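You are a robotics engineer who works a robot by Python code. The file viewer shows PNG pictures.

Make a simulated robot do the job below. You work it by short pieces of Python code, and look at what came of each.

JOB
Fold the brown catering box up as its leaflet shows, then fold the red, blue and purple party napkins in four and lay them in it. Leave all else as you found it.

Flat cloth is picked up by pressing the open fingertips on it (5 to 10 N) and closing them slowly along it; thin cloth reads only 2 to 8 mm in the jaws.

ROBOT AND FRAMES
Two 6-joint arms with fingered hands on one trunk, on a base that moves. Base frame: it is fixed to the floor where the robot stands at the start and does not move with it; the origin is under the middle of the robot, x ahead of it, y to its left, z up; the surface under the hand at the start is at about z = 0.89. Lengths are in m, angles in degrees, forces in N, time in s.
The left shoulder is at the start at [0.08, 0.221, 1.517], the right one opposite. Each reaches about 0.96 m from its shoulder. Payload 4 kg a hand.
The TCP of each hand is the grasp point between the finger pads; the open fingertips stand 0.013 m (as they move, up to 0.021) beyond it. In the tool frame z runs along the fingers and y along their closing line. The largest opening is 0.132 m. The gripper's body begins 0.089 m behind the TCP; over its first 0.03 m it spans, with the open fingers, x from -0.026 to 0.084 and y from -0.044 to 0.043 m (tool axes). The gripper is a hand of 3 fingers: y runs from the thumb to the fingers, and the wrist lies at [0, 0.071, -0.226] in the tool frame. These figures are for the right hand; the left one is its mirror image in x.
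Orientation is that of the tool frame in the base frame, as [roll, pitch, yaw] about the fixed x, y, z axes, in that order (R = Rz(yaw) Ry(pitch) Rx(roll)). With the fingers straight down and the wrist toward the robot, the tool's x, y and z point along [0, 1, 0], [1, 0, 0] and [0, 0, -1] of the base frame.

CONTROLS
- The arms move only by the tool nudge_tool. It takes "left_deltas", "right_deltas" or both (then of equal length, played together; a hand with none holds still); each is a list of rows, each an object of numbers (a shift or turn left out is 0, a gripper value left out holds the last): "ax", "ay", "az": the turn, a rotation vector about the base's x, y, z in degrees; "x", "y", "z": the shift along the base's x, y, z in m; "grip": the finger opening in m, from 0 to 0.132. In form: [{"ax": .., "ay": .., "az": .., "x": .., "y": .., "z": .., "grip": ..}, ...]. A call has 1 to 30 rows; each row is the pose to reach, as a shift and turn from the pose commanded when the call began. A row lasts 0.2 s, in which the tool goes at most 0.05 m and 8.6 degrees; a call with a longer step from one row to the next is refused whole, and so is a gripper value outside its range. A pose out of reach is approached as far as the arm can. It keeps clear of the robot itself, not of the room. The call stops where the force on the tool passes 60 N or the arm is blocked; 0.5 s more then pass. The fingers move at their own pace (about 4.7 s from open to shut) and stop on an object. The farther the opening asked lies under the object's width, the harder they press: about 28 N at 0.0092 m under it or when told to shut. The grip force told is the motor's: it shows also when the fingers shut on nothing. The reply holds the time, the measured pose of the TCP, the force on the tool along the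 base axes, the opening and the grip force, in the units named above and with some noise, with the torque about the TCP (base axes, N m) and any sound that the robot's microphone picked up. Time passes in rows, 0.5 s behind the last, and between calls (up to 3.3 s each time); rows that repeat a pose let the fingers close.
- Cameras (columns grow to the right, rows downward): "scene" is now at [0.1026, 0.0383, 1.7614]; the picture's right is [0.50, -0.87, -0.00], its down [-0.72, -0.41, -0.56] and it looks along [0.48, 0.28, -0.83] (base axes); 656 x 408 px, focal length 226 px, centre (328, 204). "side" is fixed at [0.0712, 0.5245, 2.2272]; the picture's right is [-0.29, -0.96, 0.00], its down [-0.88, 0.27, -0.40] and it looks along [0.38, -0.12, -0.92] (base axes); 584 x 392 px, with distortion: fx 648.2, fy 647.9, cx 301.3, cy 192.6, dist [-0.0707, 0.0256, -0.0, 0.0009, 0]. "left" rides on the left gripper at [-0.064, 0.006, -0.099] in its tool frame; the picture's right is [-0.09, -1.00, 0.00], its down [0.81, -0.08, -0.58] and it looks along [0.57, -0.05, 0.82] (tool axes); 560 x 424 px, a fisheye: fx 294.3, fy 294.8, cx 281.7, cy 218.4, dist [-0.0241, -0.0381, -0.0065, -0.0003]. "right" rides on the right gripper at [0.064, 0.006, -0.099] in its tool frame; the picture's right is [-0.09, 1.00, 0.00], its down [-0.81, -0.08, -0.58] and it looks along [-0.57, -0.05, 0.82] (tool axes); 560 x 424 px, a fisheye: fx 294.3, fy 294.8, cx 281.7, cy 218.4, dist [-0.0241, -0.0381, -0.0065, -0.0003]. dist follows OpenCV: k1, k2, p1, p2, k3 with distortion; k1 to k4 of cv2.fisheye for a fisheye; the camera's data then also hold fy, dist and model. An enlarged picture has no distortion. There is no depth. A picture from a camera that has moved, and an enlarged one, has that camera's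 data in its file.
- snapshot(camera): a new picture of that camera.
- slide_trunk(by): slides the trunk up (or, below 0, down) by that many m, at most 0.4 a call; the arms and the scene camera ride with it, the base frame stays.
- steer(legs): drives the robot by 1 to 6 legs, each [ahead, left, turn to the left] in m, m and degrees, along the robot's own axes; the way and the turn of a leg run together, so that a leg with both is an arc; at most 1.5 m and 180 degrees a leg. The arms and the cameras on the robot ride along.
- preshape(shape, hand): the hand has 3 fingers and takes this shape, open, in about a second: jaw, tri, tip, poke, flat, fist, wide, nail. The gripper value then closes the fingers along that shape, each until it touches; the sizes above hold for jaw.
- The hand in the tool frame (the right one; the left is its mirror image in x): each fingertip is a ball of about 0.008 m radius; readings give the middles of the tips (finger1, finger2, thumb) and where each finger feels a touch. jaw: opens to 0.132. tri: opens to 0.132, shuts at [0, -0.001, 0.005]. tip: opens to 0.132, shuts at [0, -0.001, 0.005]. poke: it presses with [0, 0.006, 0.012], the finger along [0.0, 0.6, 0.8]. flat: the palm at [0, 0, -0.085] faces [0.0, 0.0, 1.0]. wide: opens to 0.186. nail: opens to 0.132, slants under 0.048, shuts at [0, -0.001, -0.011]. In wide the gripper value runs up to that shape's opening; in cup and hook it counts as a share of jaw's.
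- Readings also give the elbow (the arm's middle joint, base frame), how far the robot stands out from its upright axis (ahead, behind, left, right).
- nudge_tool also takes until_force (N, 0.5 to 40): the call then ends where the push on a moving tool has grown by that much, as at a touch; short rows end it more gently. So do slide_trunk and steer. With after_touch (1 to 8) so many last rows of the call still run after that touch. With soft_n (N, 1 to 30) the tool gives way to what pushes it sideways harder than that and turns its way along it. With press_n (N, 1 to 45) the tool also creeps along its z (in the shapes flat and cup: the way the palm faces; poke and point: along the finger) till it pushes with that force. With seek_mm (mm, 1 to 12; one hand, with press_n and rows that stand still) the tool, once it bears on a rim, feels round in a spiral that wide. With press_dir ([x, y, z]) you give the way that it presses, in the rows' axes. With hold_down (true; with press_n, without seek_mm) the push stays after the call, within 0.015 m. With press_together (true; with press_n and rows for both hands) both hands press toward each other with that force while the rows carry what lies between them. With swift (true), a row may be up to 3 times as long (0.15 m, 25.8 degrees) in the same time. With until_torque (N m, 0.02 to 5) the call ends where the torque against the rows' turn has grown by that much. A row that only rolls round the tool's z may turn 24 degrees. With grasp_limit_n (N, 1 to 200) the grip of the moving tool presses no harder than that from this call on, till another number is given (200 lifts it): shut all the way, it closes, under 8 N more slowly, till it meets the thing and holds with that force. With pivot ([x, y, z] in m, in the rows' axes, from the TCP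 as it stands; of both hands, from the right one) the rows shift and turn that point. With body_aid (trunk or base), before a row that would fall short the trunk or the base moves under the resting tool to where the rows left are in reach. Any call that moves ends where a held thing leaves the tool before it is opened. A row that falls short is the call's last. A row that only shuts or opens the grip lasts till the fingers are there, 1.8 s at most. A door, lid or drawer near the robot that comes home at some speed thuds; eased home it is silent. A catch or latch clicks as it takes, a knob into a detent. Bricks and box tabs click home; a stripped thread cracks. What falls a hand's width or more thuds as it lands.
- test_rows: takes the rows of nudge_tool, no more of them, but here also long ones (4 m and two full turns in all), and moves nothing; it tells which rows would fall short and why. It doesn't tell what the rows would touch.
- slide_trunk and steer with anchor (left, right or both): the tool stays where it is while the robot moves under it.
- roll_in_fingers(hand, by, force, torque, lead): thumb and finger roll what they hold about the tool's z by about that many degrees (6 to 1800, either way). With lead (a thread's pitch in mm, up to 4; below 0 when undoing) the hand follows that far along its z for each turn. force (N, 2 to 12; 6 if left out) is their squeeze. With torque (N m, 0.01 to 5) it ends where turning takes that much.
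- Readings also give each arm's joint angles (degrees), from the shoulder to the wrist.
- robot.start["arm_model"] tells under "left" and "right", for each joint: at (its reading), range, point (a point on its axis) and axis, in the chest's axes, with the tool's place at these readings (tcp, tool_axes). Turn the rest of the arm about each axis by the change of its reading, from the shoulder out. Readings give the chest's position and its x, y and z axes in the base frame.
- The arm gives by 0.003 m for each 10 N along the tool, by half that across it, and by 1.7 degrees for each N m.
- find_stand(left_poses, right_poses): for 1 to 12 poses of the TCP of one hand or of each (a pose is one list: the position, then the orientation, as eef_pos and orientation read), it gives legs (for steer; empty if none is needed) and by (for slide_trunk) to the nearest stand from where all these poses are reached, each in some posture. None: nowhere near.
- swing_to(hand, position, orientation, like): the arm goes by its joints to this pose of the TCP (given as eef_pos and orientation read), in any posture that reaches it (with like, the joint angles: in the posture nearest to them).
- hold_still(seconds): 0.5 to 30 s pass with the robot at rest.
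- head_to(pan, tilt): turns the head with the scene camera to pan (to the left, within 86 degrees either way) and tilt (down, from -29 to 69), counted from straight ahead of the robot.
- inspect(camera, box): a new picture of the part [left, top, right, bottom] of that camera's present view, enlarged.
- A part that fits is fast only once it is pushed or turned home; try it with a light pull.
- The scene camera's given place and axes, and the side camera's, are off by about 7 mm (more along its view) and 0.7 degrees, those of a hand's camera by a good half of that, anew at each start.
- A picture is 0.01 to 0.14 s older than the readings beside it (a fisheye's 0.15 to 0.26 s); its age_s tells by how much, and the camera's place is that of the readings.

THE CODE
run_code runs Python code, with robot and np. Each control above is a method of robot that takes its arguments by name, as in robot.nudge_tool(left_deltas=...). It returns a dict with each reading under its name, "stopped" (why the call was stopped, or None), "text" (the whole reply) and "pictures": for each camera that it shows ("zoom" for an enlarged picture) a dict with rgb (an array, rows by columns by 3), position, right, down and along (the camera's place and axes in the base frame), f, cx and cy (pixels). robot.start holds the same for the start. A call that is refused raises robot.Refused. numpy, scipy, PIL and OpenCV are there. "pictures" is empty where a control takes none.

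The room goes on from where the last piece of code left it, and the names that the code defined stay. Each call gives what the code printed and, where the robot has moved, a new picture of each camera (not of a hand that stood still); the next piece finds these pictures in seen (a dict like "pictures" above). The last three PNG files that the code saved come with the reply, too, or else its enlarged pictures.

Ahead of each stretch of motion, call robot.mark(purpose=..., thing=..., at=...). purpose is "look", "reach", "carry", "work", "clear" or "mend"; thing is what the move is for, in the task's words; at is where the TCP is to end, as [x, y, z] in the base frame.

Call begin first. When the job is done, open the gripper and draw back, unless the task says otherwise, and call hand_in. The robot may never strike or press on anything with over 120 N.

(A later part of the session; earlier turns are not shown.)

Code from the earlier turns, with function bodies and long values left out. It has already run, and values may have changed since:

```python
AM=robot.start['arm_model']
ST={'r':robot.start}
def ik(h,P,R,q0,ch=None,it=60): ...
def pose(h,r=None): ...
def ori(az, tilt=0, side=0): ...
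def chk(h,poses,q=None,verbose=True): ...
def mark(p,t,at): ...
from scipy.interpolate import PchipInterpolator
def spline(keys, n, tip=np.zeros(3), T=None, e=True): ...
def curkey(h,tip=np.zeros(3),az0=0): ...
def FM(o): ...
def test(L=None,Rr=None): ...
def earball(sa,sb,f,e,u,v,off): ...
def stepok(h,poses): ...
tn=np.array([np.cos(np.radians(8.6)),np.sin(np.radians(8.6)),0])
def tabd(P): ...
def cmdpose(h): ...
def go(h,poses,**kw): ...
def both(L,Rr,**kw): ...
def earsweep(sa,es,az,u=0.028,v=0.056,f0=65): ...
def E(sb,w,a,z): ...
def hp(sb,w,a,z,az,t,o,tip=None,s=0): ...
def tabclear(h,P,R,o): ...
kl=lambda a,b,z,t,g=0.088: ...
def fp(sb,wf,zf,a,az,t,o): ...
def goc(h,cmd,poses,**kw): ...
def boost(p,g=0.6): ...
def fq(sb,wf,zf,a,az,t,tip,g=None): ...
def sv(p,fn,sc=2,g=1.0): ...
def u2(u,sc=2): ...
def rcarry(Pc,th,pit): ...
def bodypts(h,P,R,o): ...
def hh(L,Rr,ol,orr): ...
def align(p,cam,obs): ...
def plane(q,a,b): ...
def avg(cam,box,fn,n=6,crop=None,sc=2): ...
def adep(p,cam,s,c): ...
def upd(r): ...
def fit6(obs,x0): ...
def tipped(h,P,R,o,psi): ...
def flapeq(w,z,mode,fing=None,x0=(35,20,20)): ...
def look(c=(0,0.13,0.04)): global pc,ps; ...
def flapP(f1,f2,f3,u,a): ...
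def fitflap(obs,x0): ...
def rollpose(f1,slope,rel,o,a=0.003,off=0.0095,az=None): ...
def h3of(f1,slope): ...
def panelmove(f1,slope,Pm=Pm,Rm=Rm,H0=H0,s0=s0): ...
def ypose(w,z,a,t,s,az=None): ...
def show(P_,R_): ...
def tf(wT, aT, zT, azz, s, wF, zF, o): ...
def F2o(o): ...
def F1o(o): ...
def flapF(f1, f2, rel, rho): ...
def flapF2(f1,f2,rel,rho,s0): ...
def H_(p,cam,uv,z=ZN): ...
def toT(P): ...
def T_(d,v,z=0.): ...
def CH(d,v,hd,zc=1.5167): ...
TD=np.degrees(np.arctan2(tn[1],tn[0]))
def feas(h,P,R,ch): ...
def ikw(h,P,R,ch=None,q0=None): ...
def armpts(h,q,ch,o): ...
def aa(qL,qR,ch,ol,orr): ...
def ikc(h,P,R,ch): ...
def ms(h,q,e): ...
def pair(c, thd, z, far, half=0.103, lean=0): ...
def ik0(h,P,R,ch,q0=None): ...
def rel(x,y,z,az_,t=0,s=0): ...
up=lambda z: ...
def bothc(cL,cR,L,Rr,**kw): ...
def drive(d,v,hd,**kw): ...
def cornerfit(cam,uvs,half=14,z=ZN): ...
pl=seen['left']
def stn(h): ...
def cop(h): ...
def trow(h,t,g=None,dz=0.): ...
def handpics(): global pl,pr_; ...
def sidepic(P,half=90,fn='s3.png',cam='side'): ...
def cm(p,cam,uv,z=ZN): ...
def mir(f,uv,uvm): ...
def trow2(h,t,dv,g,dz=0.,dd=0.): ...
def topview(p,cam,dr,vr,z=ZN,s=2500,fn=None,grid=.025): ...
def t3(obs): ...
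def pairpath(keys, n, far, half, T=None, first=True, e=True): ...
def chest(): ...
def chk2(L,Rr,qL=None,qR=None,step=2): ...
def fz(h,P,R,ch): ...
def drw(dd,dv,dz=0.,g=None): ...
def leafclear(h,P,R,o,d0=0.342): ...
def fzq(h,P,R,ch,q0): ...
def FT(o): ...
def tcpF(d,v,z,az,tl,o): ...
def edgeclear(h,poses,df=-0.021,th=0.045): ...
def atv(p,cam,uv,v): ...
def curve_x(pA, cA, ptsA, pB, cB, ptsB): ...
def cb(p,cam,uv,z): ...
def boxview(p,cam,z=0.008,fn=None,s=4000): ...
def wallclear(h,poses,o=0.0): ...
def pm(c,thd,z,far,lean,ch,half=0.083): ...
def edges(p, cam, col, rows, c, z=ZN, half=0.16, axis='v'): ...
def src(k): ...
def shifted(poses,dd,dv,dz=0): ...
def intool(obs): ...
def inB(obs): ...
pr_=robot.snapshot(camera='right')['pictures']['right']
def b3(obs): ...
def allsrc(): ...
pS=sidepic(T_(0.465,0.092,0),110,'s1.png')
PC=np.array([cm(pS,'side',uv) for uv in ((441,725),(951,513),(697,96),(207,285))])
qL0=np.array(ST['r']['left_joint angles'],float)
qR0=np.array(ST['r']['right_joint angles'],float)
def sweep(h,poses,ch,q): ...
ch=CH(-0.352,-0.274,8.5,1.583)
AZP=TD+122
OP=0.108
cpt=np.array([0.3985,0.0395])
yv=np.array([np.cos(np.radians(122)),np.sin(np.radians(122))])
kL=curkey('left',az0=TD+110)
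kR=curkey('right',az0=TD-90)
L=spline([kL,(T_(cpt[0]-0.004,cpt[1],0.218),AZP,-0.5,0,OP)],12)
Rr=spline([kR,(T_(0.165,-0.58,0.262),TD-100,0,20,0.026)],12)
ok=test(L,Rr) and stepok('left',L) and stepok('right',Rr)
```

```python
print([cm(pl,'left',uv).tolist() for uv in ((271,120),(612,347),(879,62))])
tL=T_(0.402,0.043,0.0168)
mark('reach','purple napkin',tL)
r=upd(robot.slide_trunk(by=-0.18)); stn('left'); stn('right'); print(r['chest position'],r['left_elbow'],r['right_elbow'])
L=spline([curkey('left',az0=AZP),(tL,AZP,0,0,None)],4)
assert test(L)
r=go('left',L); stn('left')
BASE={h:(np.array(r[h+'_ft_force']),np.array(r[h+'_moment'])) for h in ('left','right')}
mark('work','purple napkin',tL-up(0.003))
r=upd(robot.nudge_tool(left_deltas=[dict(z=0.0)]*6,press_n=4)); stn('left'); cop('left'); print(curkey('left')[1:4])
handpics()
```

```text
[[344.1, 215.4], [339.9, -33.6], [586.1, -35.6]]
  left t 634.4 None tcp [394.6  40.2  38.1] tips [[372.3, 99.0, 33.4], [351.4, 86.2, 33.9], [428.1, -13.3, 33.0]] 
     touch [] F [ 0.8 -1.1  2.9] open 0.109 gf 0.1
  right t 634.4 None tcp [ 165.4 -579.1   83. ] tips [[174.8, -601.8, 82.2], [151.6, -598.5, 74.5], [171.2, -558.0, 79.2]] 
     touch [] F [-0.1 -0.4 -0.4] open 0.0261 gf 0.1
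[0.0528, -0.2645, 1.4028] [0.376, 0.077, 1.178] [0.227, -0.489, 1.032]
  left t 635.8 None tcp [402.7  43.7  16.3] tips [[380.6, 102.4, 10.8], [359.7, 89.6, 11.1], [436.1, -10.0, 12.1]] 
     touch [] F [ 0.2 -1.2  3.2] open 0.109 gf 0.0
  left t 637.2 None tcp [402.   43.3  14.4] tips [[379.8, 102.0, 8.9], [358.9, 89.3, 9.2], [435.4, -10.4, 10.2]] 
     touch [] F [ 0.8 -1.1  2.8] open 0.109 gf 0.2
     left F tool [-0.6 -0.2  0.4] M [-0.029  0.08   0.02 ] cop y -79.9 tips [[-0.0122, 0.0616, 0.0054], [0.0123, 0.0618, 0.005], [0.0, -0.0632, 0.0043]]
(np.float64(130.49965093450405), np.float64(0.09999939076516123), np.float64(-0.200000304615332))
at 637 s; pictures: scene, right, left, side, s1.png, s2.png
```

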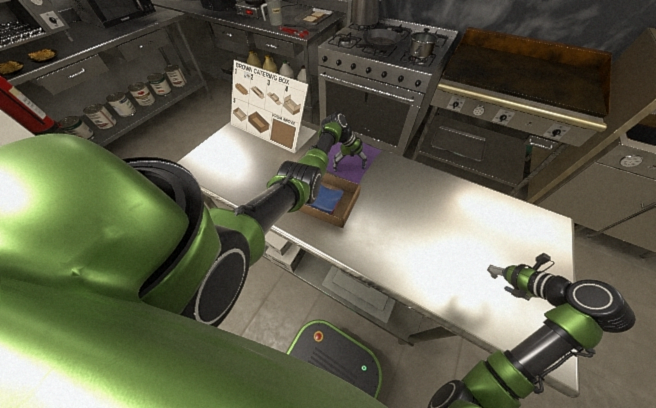

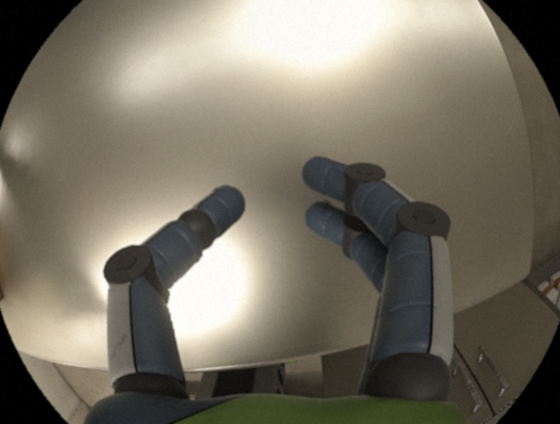

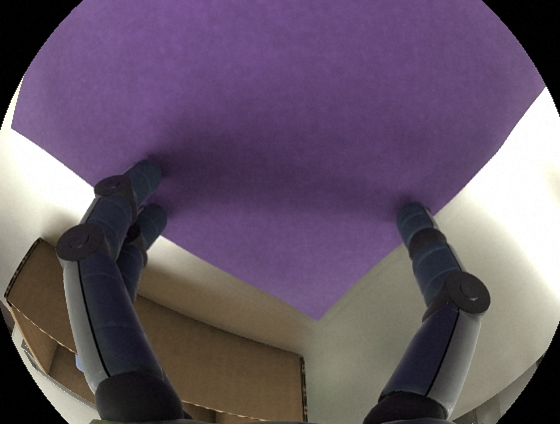

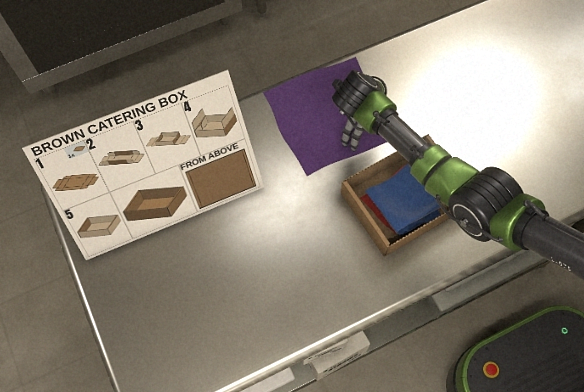

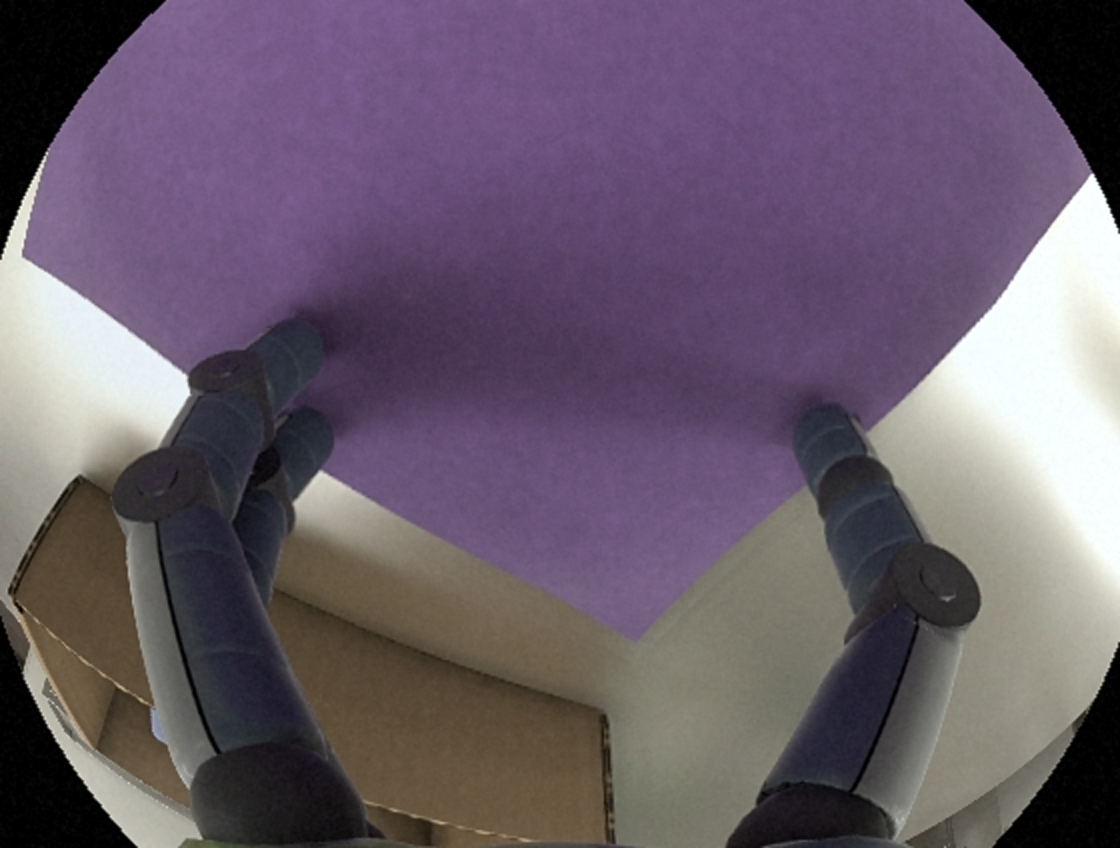

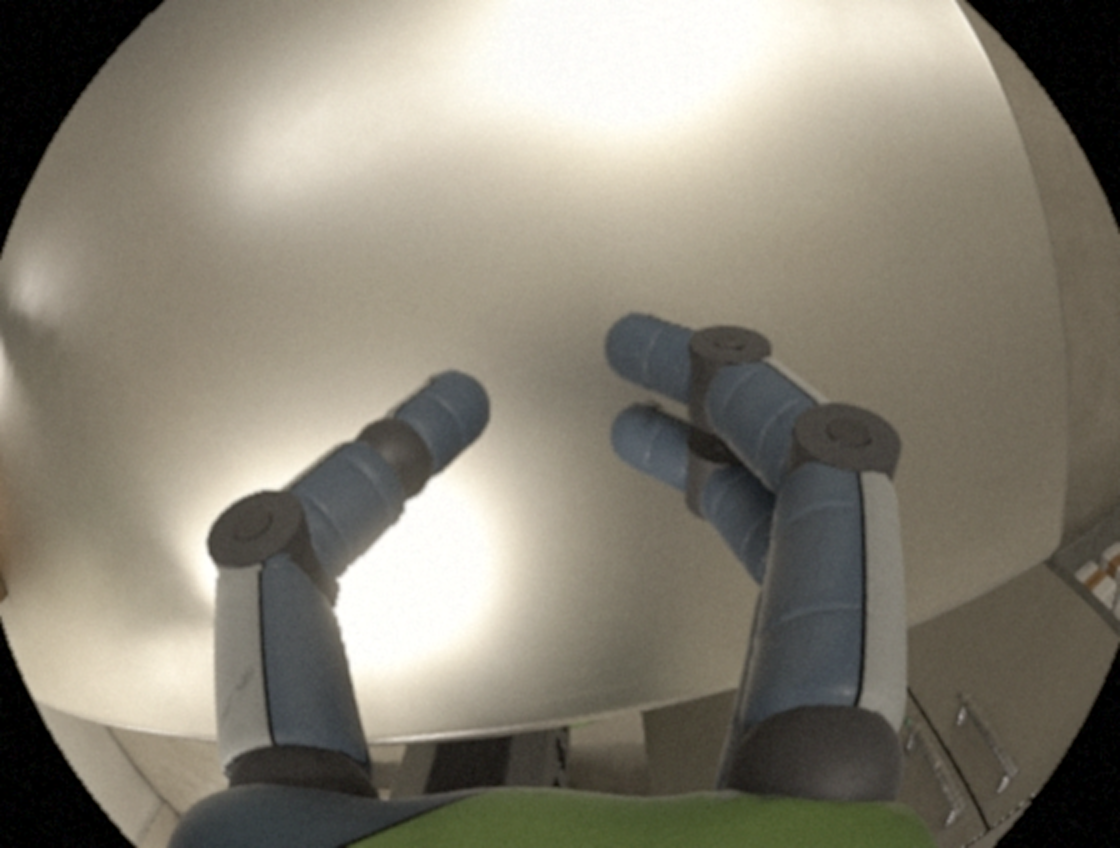

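```python
P0,R0=cmdpose('left'); print((1000*toT(P0)).round(1))
L=[(P0,ori(AZP,-0.45),None)]*6
r=go('left',L,press_n=7); stn('left'); cop('left'); print(curkey('left')[1:4])
```

```text
[402.   43.3  14.4]
  left t 638.5 None tcp [402.1  43.5  13.4] tips [[379.9, 102.2, 8.3], [359.0, 89.5, 8.6], [435.5, -10.2, 8.9]] 
     touch [] F [ 0.7 -1.2  7. ] open 0.1082 gf 0.0
     left F tool [-0.5 -0.2 -3.8] M [0.086 0.1   0.02 ] cop y -21.8 tips [[-0.0122, 0.0616, 0.0054], [0.0123, 0.0618, 0.005], [0.0, -0.0632, 0.0043]]
(np.float64(130.5006981331185), np.float64(-0.1999987815266038), np.float64(-0.2000012184659673))
at 639 s; pictures: scene, side
```

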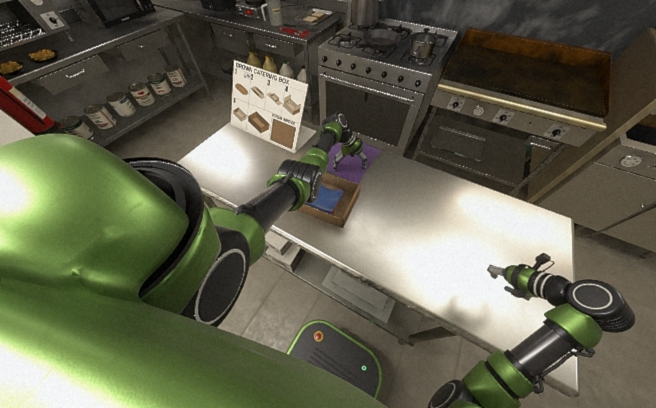

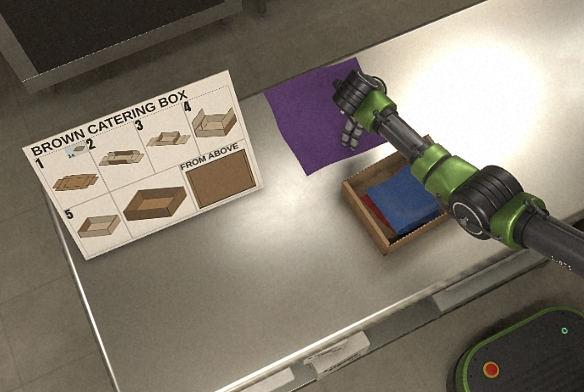

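```python
P0,R0=pose('left'); z0=toT(P0)[2]
path=np.array([(0.402,0.0435),(0.396,-0.10),(0.386,-0.25),(0.335,-0.352),(0.225,-0.385),(0.12,-0.386)])
s=np.r_[0,np.cumsum(np.linalg.norm(np.diff(path,axis=0),axis=1))]; SP=PchipInterpolator(s,path); print(s[-1])
S1=np.cumsum([0.004,0.009,0.014]+[0.017]*8+[0.012])
L=[(T_(*SP(x),z0),R0,None) for x in S1]
Lall=[(T_(*SP(x),z0),R0,None) for x in np.linspace(0.03,s[-1],24)]
print(test(Lall)); chk('left',Lall)
mark('carry','purple napkin',T_(0.12,-0.386,z0))
r=go('left',L,press_n=7); stn('left'); cop('left'); print(curkey('left')[1:4])
handpics(); pS=sidepic(T_(0.465,-0.05,0),120,'s2.png'); pC=sidepic(T_(0.465,-0.05,0),50,'s3.png','scene')
```

```text
0.6278459447964001
True
left bad [] min margin 12.0 end [-38.  13.  98.  13. -73. 160.]
  left t 641.6 None tcp [ 394.8 -132.    14.4] tips [[375.7, -78.5, 9.2], [353.6, -90.1, 8.7], [424.6, -180.2, 9.7]] 
     touch [] F [ 0.6 -0.2  7.3] open 0.0995 gf 1.3
     left F tool [-0.9  0.7 -4.1] M [-0.031  0.052  0.03 ] cop y 5.4 tips [[-0.0122, 0.0555, 0.0054], [0.0127, 0.0573, 0.0059], [0.0003, -0.0567, 0.0045]]
(np.float64(130.60000000000002), np.float64(-0.1999999999999946), np.float64(-5.3521058804446285e-17))
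at 642 s; pictures: scene, left, side, s1.png, s2.png, s3.png
```

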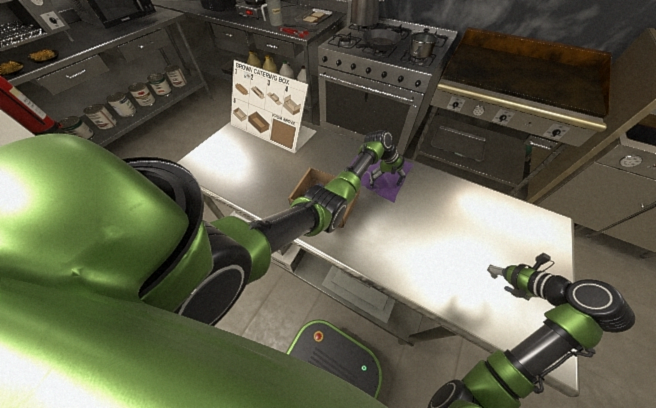

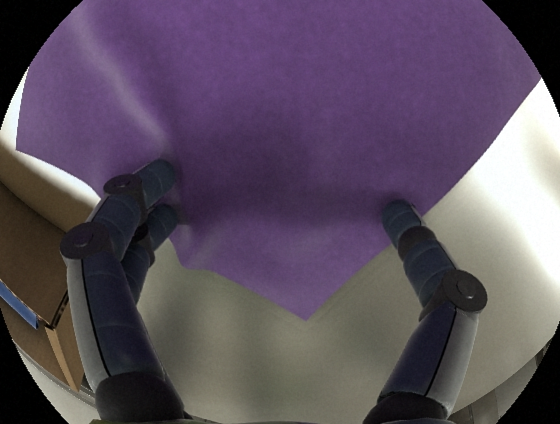

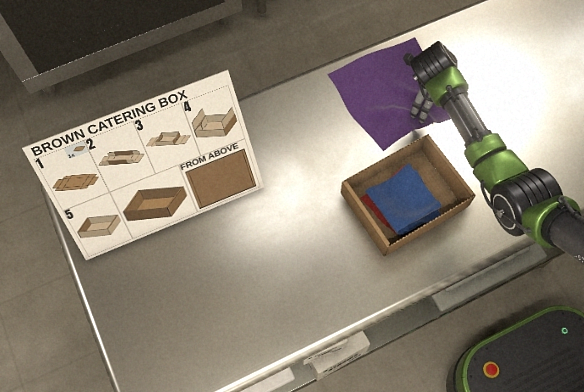

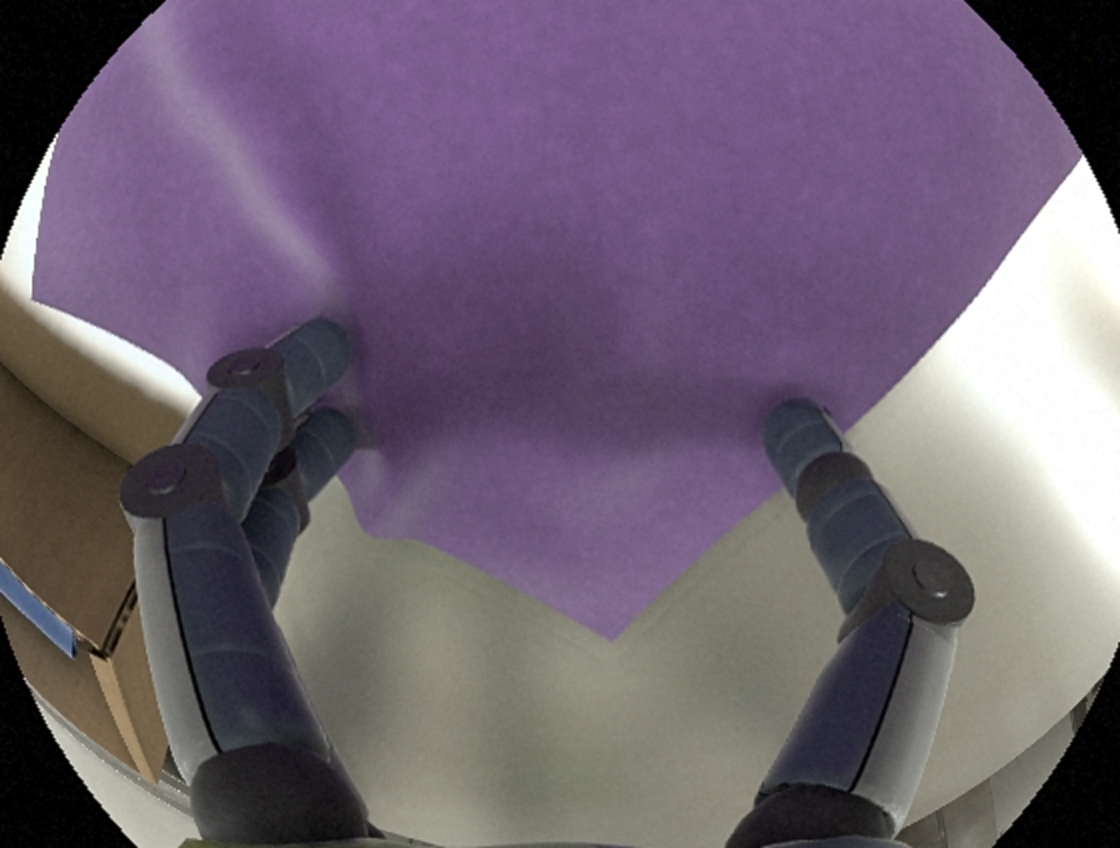

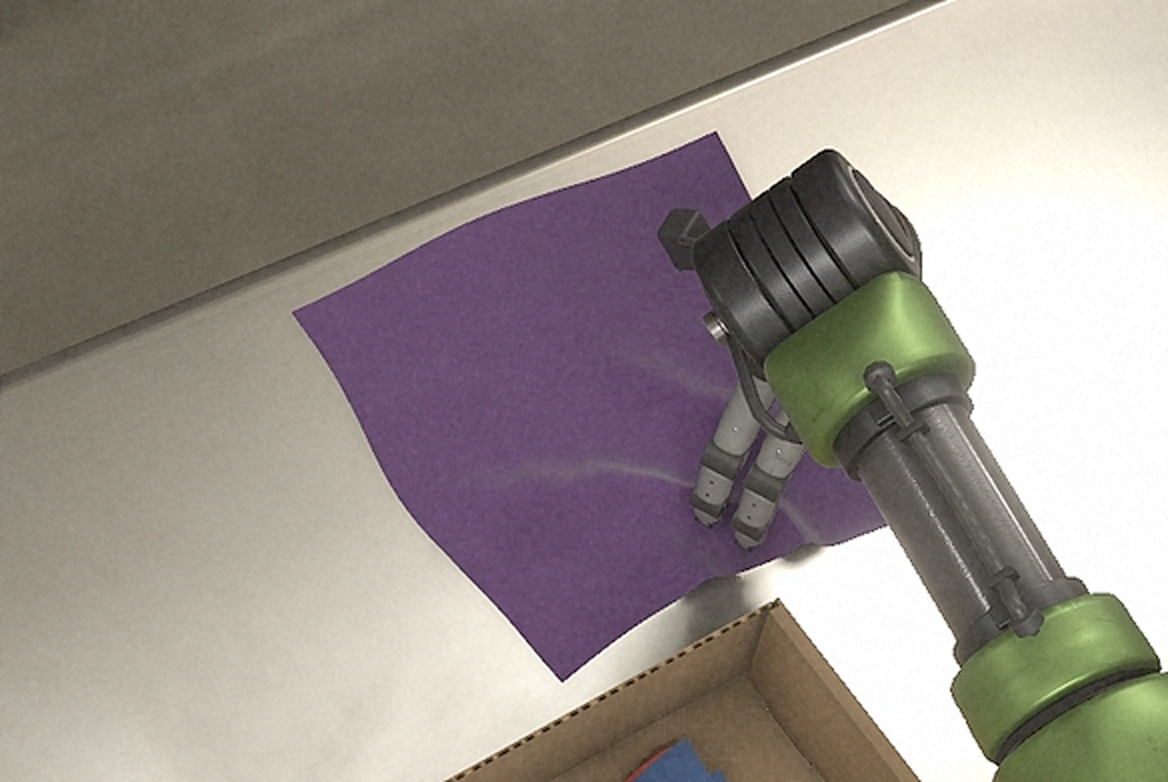

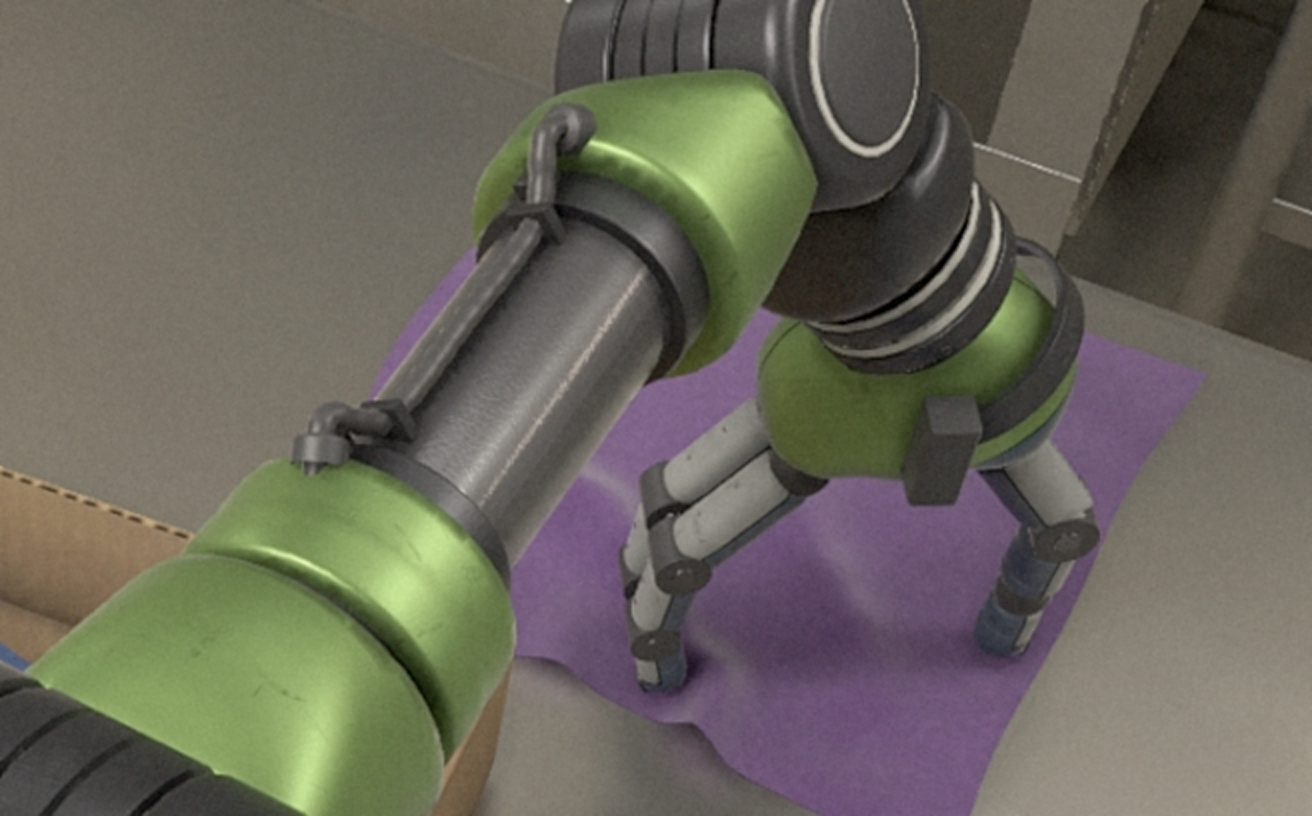

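```python
print([cm(pS,'side',uv).tolist() for uv in ((563,683),(292,313),(717,131))],cm(pl,'left',(612,641)))
P0,R0=pose('left'); z0=toT(P0)[2]
path=np.array([toT(P0)[:2],(0.388,-0.25),(0.340,-0.352),(0.235,-0.386),(0.125,-0.388)])
s=np.r_[0,np.cumsum(np.linalg.norm(np.diff(path,axis=0),axis=1))]; SP=PchipInterpolator(s,path); print(s[-1])
w=np.array([0.3,0.65]+[1]*23+[0.7,0.4,0.2]); S1=np.cumsum(w)/w.sum()*s[-1]
L=[(T_(*SP(x),z0-0.0004),R0,0.114) for x in S1]
assert test(L); QL=chk('left',L); qR=np.array(ST['r']['right_joint angles'],float); print([aa(q,qR,chest(),0.11,0.026) for q in QL[10::3]])
r=go('left',L,press_n=6.3); stn('left'); cop('left'); print(curkey('left')[1:4])
handpics(); pC=sidepic(T_(0.19,-0.34,0),75,'s3.png','scene')
```

```text
[[324.4, 30.8], [571.0, 53.4], [575.8, -199.2]] [ 329.5 -202. ]
0.4513012746123998
left bad [] min margin 12.1 end [-37.  13.  97.  14. -73. 160.]
[(260, 'ball', 'th2.0'), (211, 'ball', 'th2.0'), (164, 'ball', 'th2.0'), (121, 'palm', 'th2.0'), (97, 'palm', 'th2.0'), (90, 'palm', 'th2.0')]
  left t 647.7 None tcp [ 123.8 -389.5   13.7] tips [[103.5, -334.3, 9.4], [83.1, -347.6, 9.9], [155.2, -439.9, 9.1]] 
     touch [] F [ 1.5 -1.2  6.5] open 0.0986 gf 0.2
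     left F tool [-1.1 -0.7 -3.3] M [-0.095  0.05   0.03 ] cop y 31.6 tips [[-0.012, 0.0576, 0.0046], [0.0123, 0.0571, 0.0041], [0.0001, -0.0594, 0.0043]]
(np.float64(130.6), np.float64(-0.30000000000001376), np.float64(5.27906326324212e-17))
at 648 s; pictures: scene, left, side, s1.png, s2.png, s3.png
```

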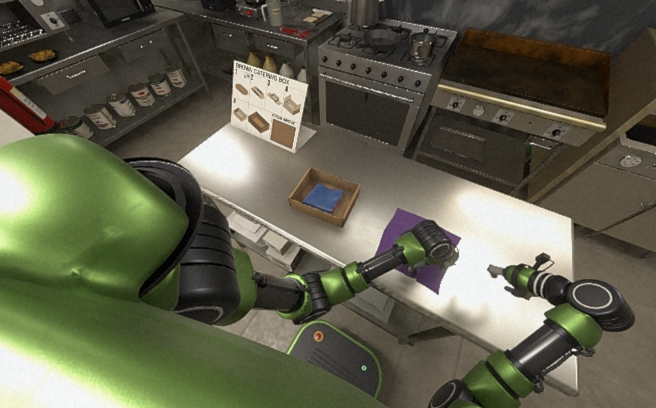

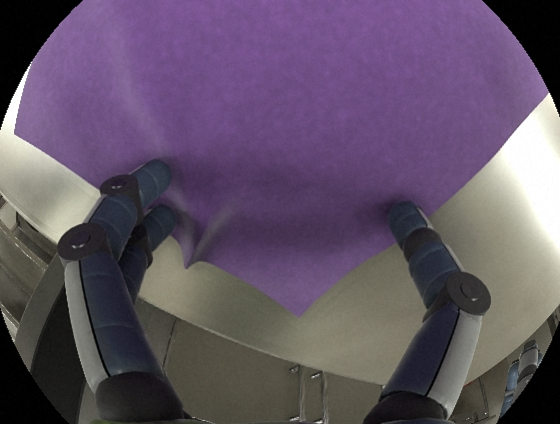

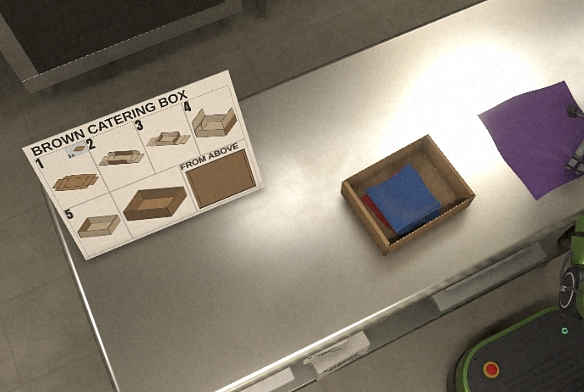

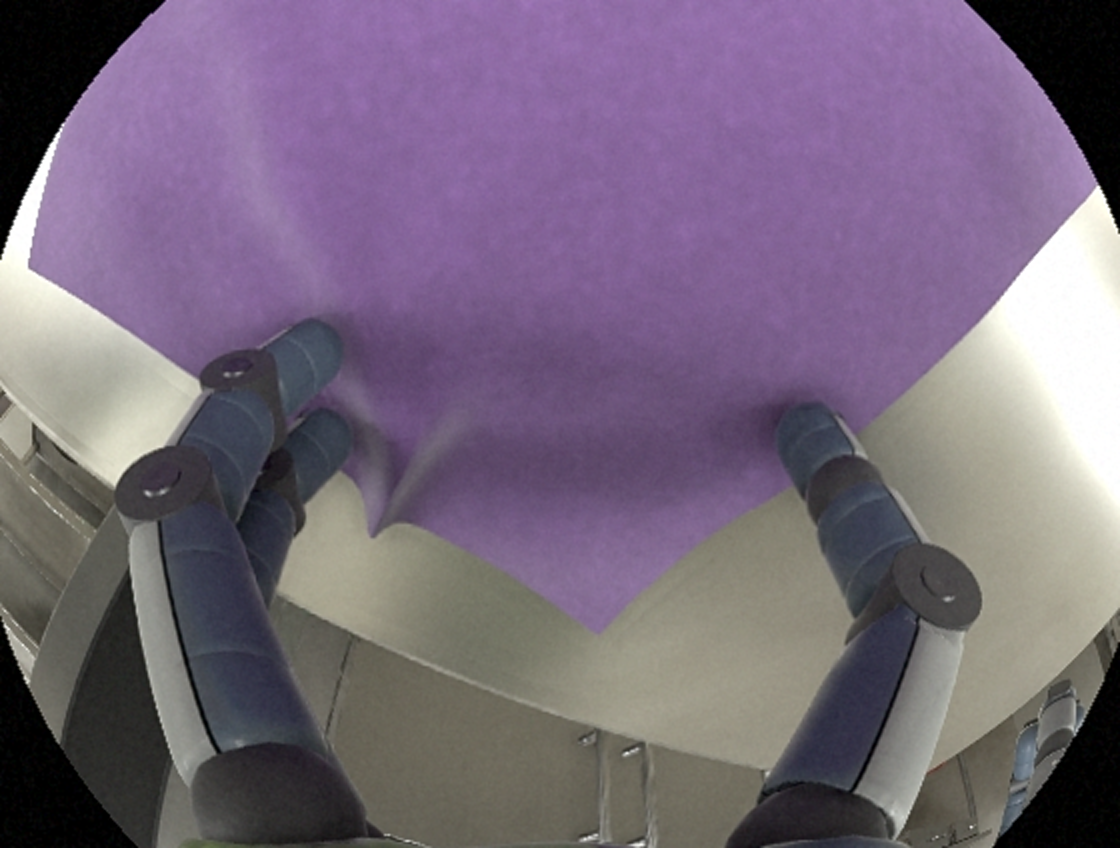

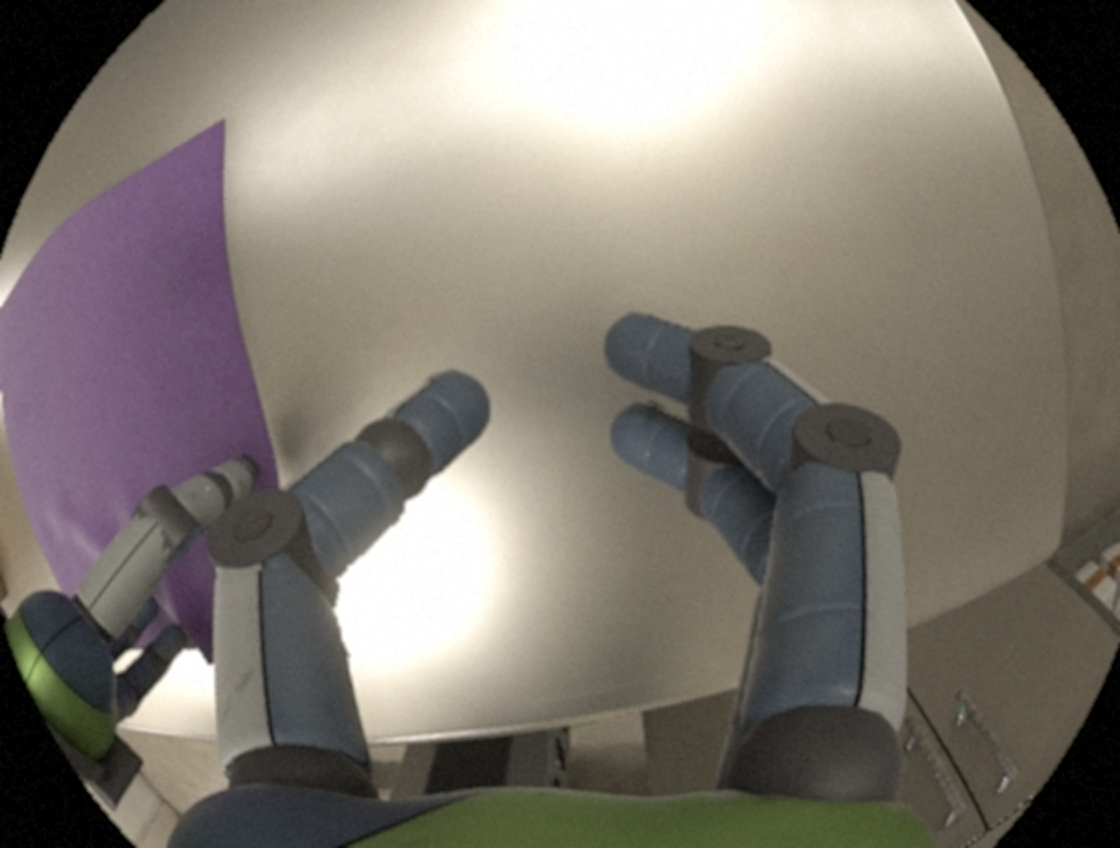

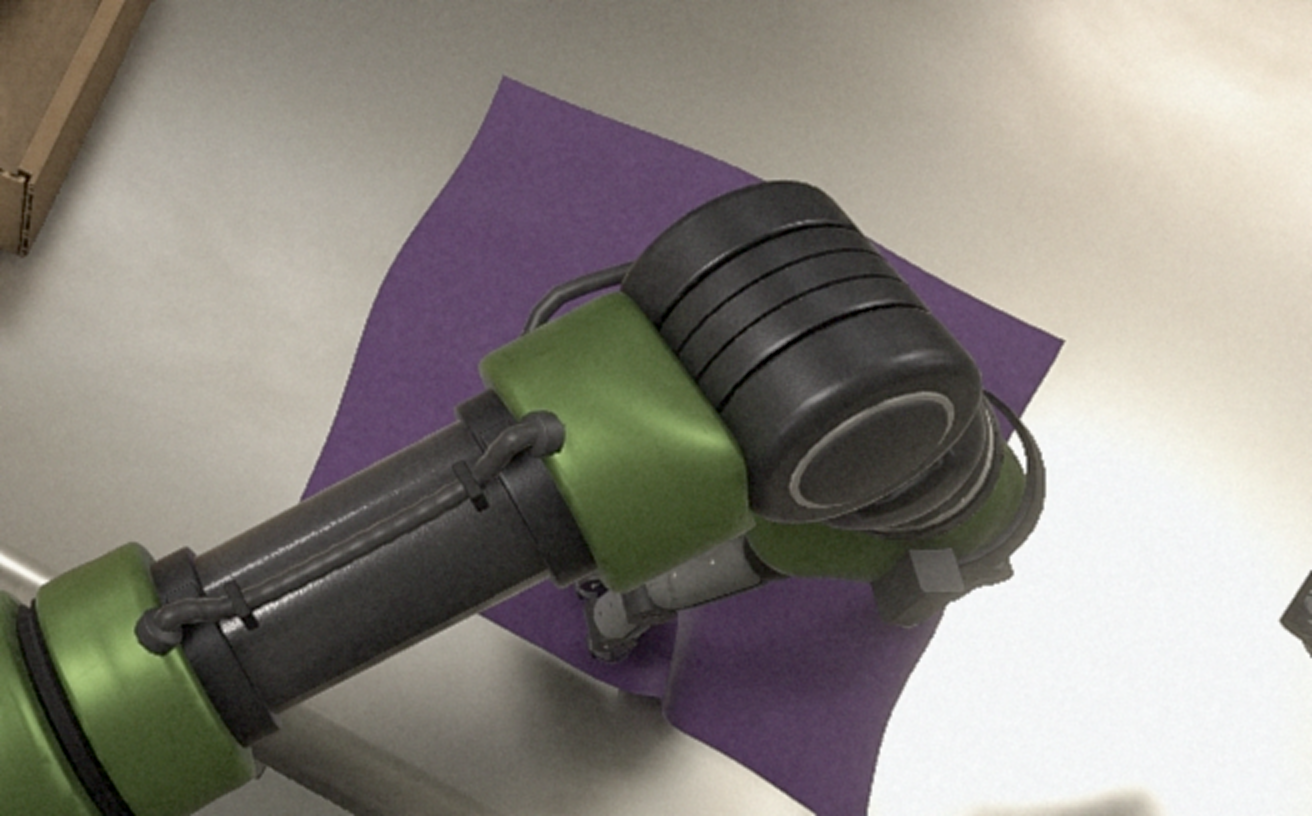

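```python
print(cm(pC,'scene',(503,75)),cm(pC,'scene',(1064,341)),cm(pr_,'right',(225,119)),cm(pl,'left',(28,268)),cm(pl,'left',(598,634)))
kL=curkey('left',az0=TD+120); kR=curkey('right',az0=TD-90)
L=[(kL[0]+up(0.0003),pose('left')[1],0.120),(kL[0]+up(0.001),pose('left')[1],0.122)]+spline([kL,(kL[0]+up(0.014),kL[1],0,0,0.116),(T_(0.17,-0.372,0.05),TD+110,0,0,0.026),(T_(0.262,-0.338,0.056),TD+90,0,0,0.026)],18,T=[0,3.5,9,18])
Rr=[(kR[0],pose('right')[1],0.026)]*4+spline([kR,(T_(0.125,-0.54,0.075),TD-96,0,10,0.026),(T_(0.098,-0.45,0.06),TD-92,0,3,0.026),(T_(0.097,-0.338,0.054),TD-90,0,0,0.026)],16,T=[0,6,11,16])
ok=test(L,Rr) and stepok('left',L) and stepok('right',Rr)
QL=chk('left',L); QR=chk('right',Rr); ch=chest()
og=[max(0.026,0.122-0.0056*max(0,i-4)) for i in range(20)]
cl=[aa(QL[i],QR[i],ch,og[i],0.026) for i in range(20)]; print(cl)
if ok and min(c[0] for c in cl)>12:
    mark('reach','purple napkin',L[-1][0])
    r=both(L,Rr); stn('left'); stn('right')
    handpics(); pC=sidepic(T_(0.18,-0.34,0),75,'s3.png','scene')
```

```text
[ 313.8 -219.9] [ 304.3 -471. ] [ 304.2 -473.7] [  65.3 -227.7] [  59.8 -452.5]
left max step [0.016 3.666] 20
right max step [0.027 2.348] 20
left bad [] min margin 11.6 end [-22.  34.  72.  37. -89. 117.]
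right bad [] min margin 0.0 end [ -13.    5.  115.   41. -105.  119.]
[(91, 'th2.4', 'th2.0'), (90, 'th2.4', 'th2.0'), (90, 'th2.2', 'th2.0'), (89, 'th2.2', 'th2.0'), (87, 'th2.2', 'th2.0'), (83, 'th2.2', 'th2.0'), (78, 'th2.2', 'th2.0'), (73, 'th2.2', 'th2.0'), (70, 'th2.0', 'th2.0'), (71, 'th2.0', 'th2.0'), (75, 'th2.0', 'th2.0'), (78, 'th2.2', 'th2.0'), (74, 'palm', 'cam'), (57, 'palm', 'cam'), (46, 'palm', 'cam'), (39, 'palm', 'cam'), (37, 'palm', 'cam'), (39, 'palm', 'cam'), (43, 'ball', 'cam'), (45, 'ball', 'cam')]
  left t 653.0 None tcp [ 262.  -337.1   54.8] tips [[274.1, -317.0, 50.2], [250.2, -316.0, 50.5], [261.9, -358.6, 50.5]] 
     touch [] F [ 0.9 -0.8  1.5] open 0.0252 gf 0.0
  right t 653.0 None tcp [  96.5 -337.3   54.2] tips [[108.6, -358.0, 49.0], [84.0, -358.8, 49.7], [97.1, -315.5, 50.0]] 
     touch [] F [ 0.5 -0.7 -0.4] open 0.0261 gf 0.0
at 653 s; pictures: scene, right, left, side, s1.png, s2.png, s3.png
```

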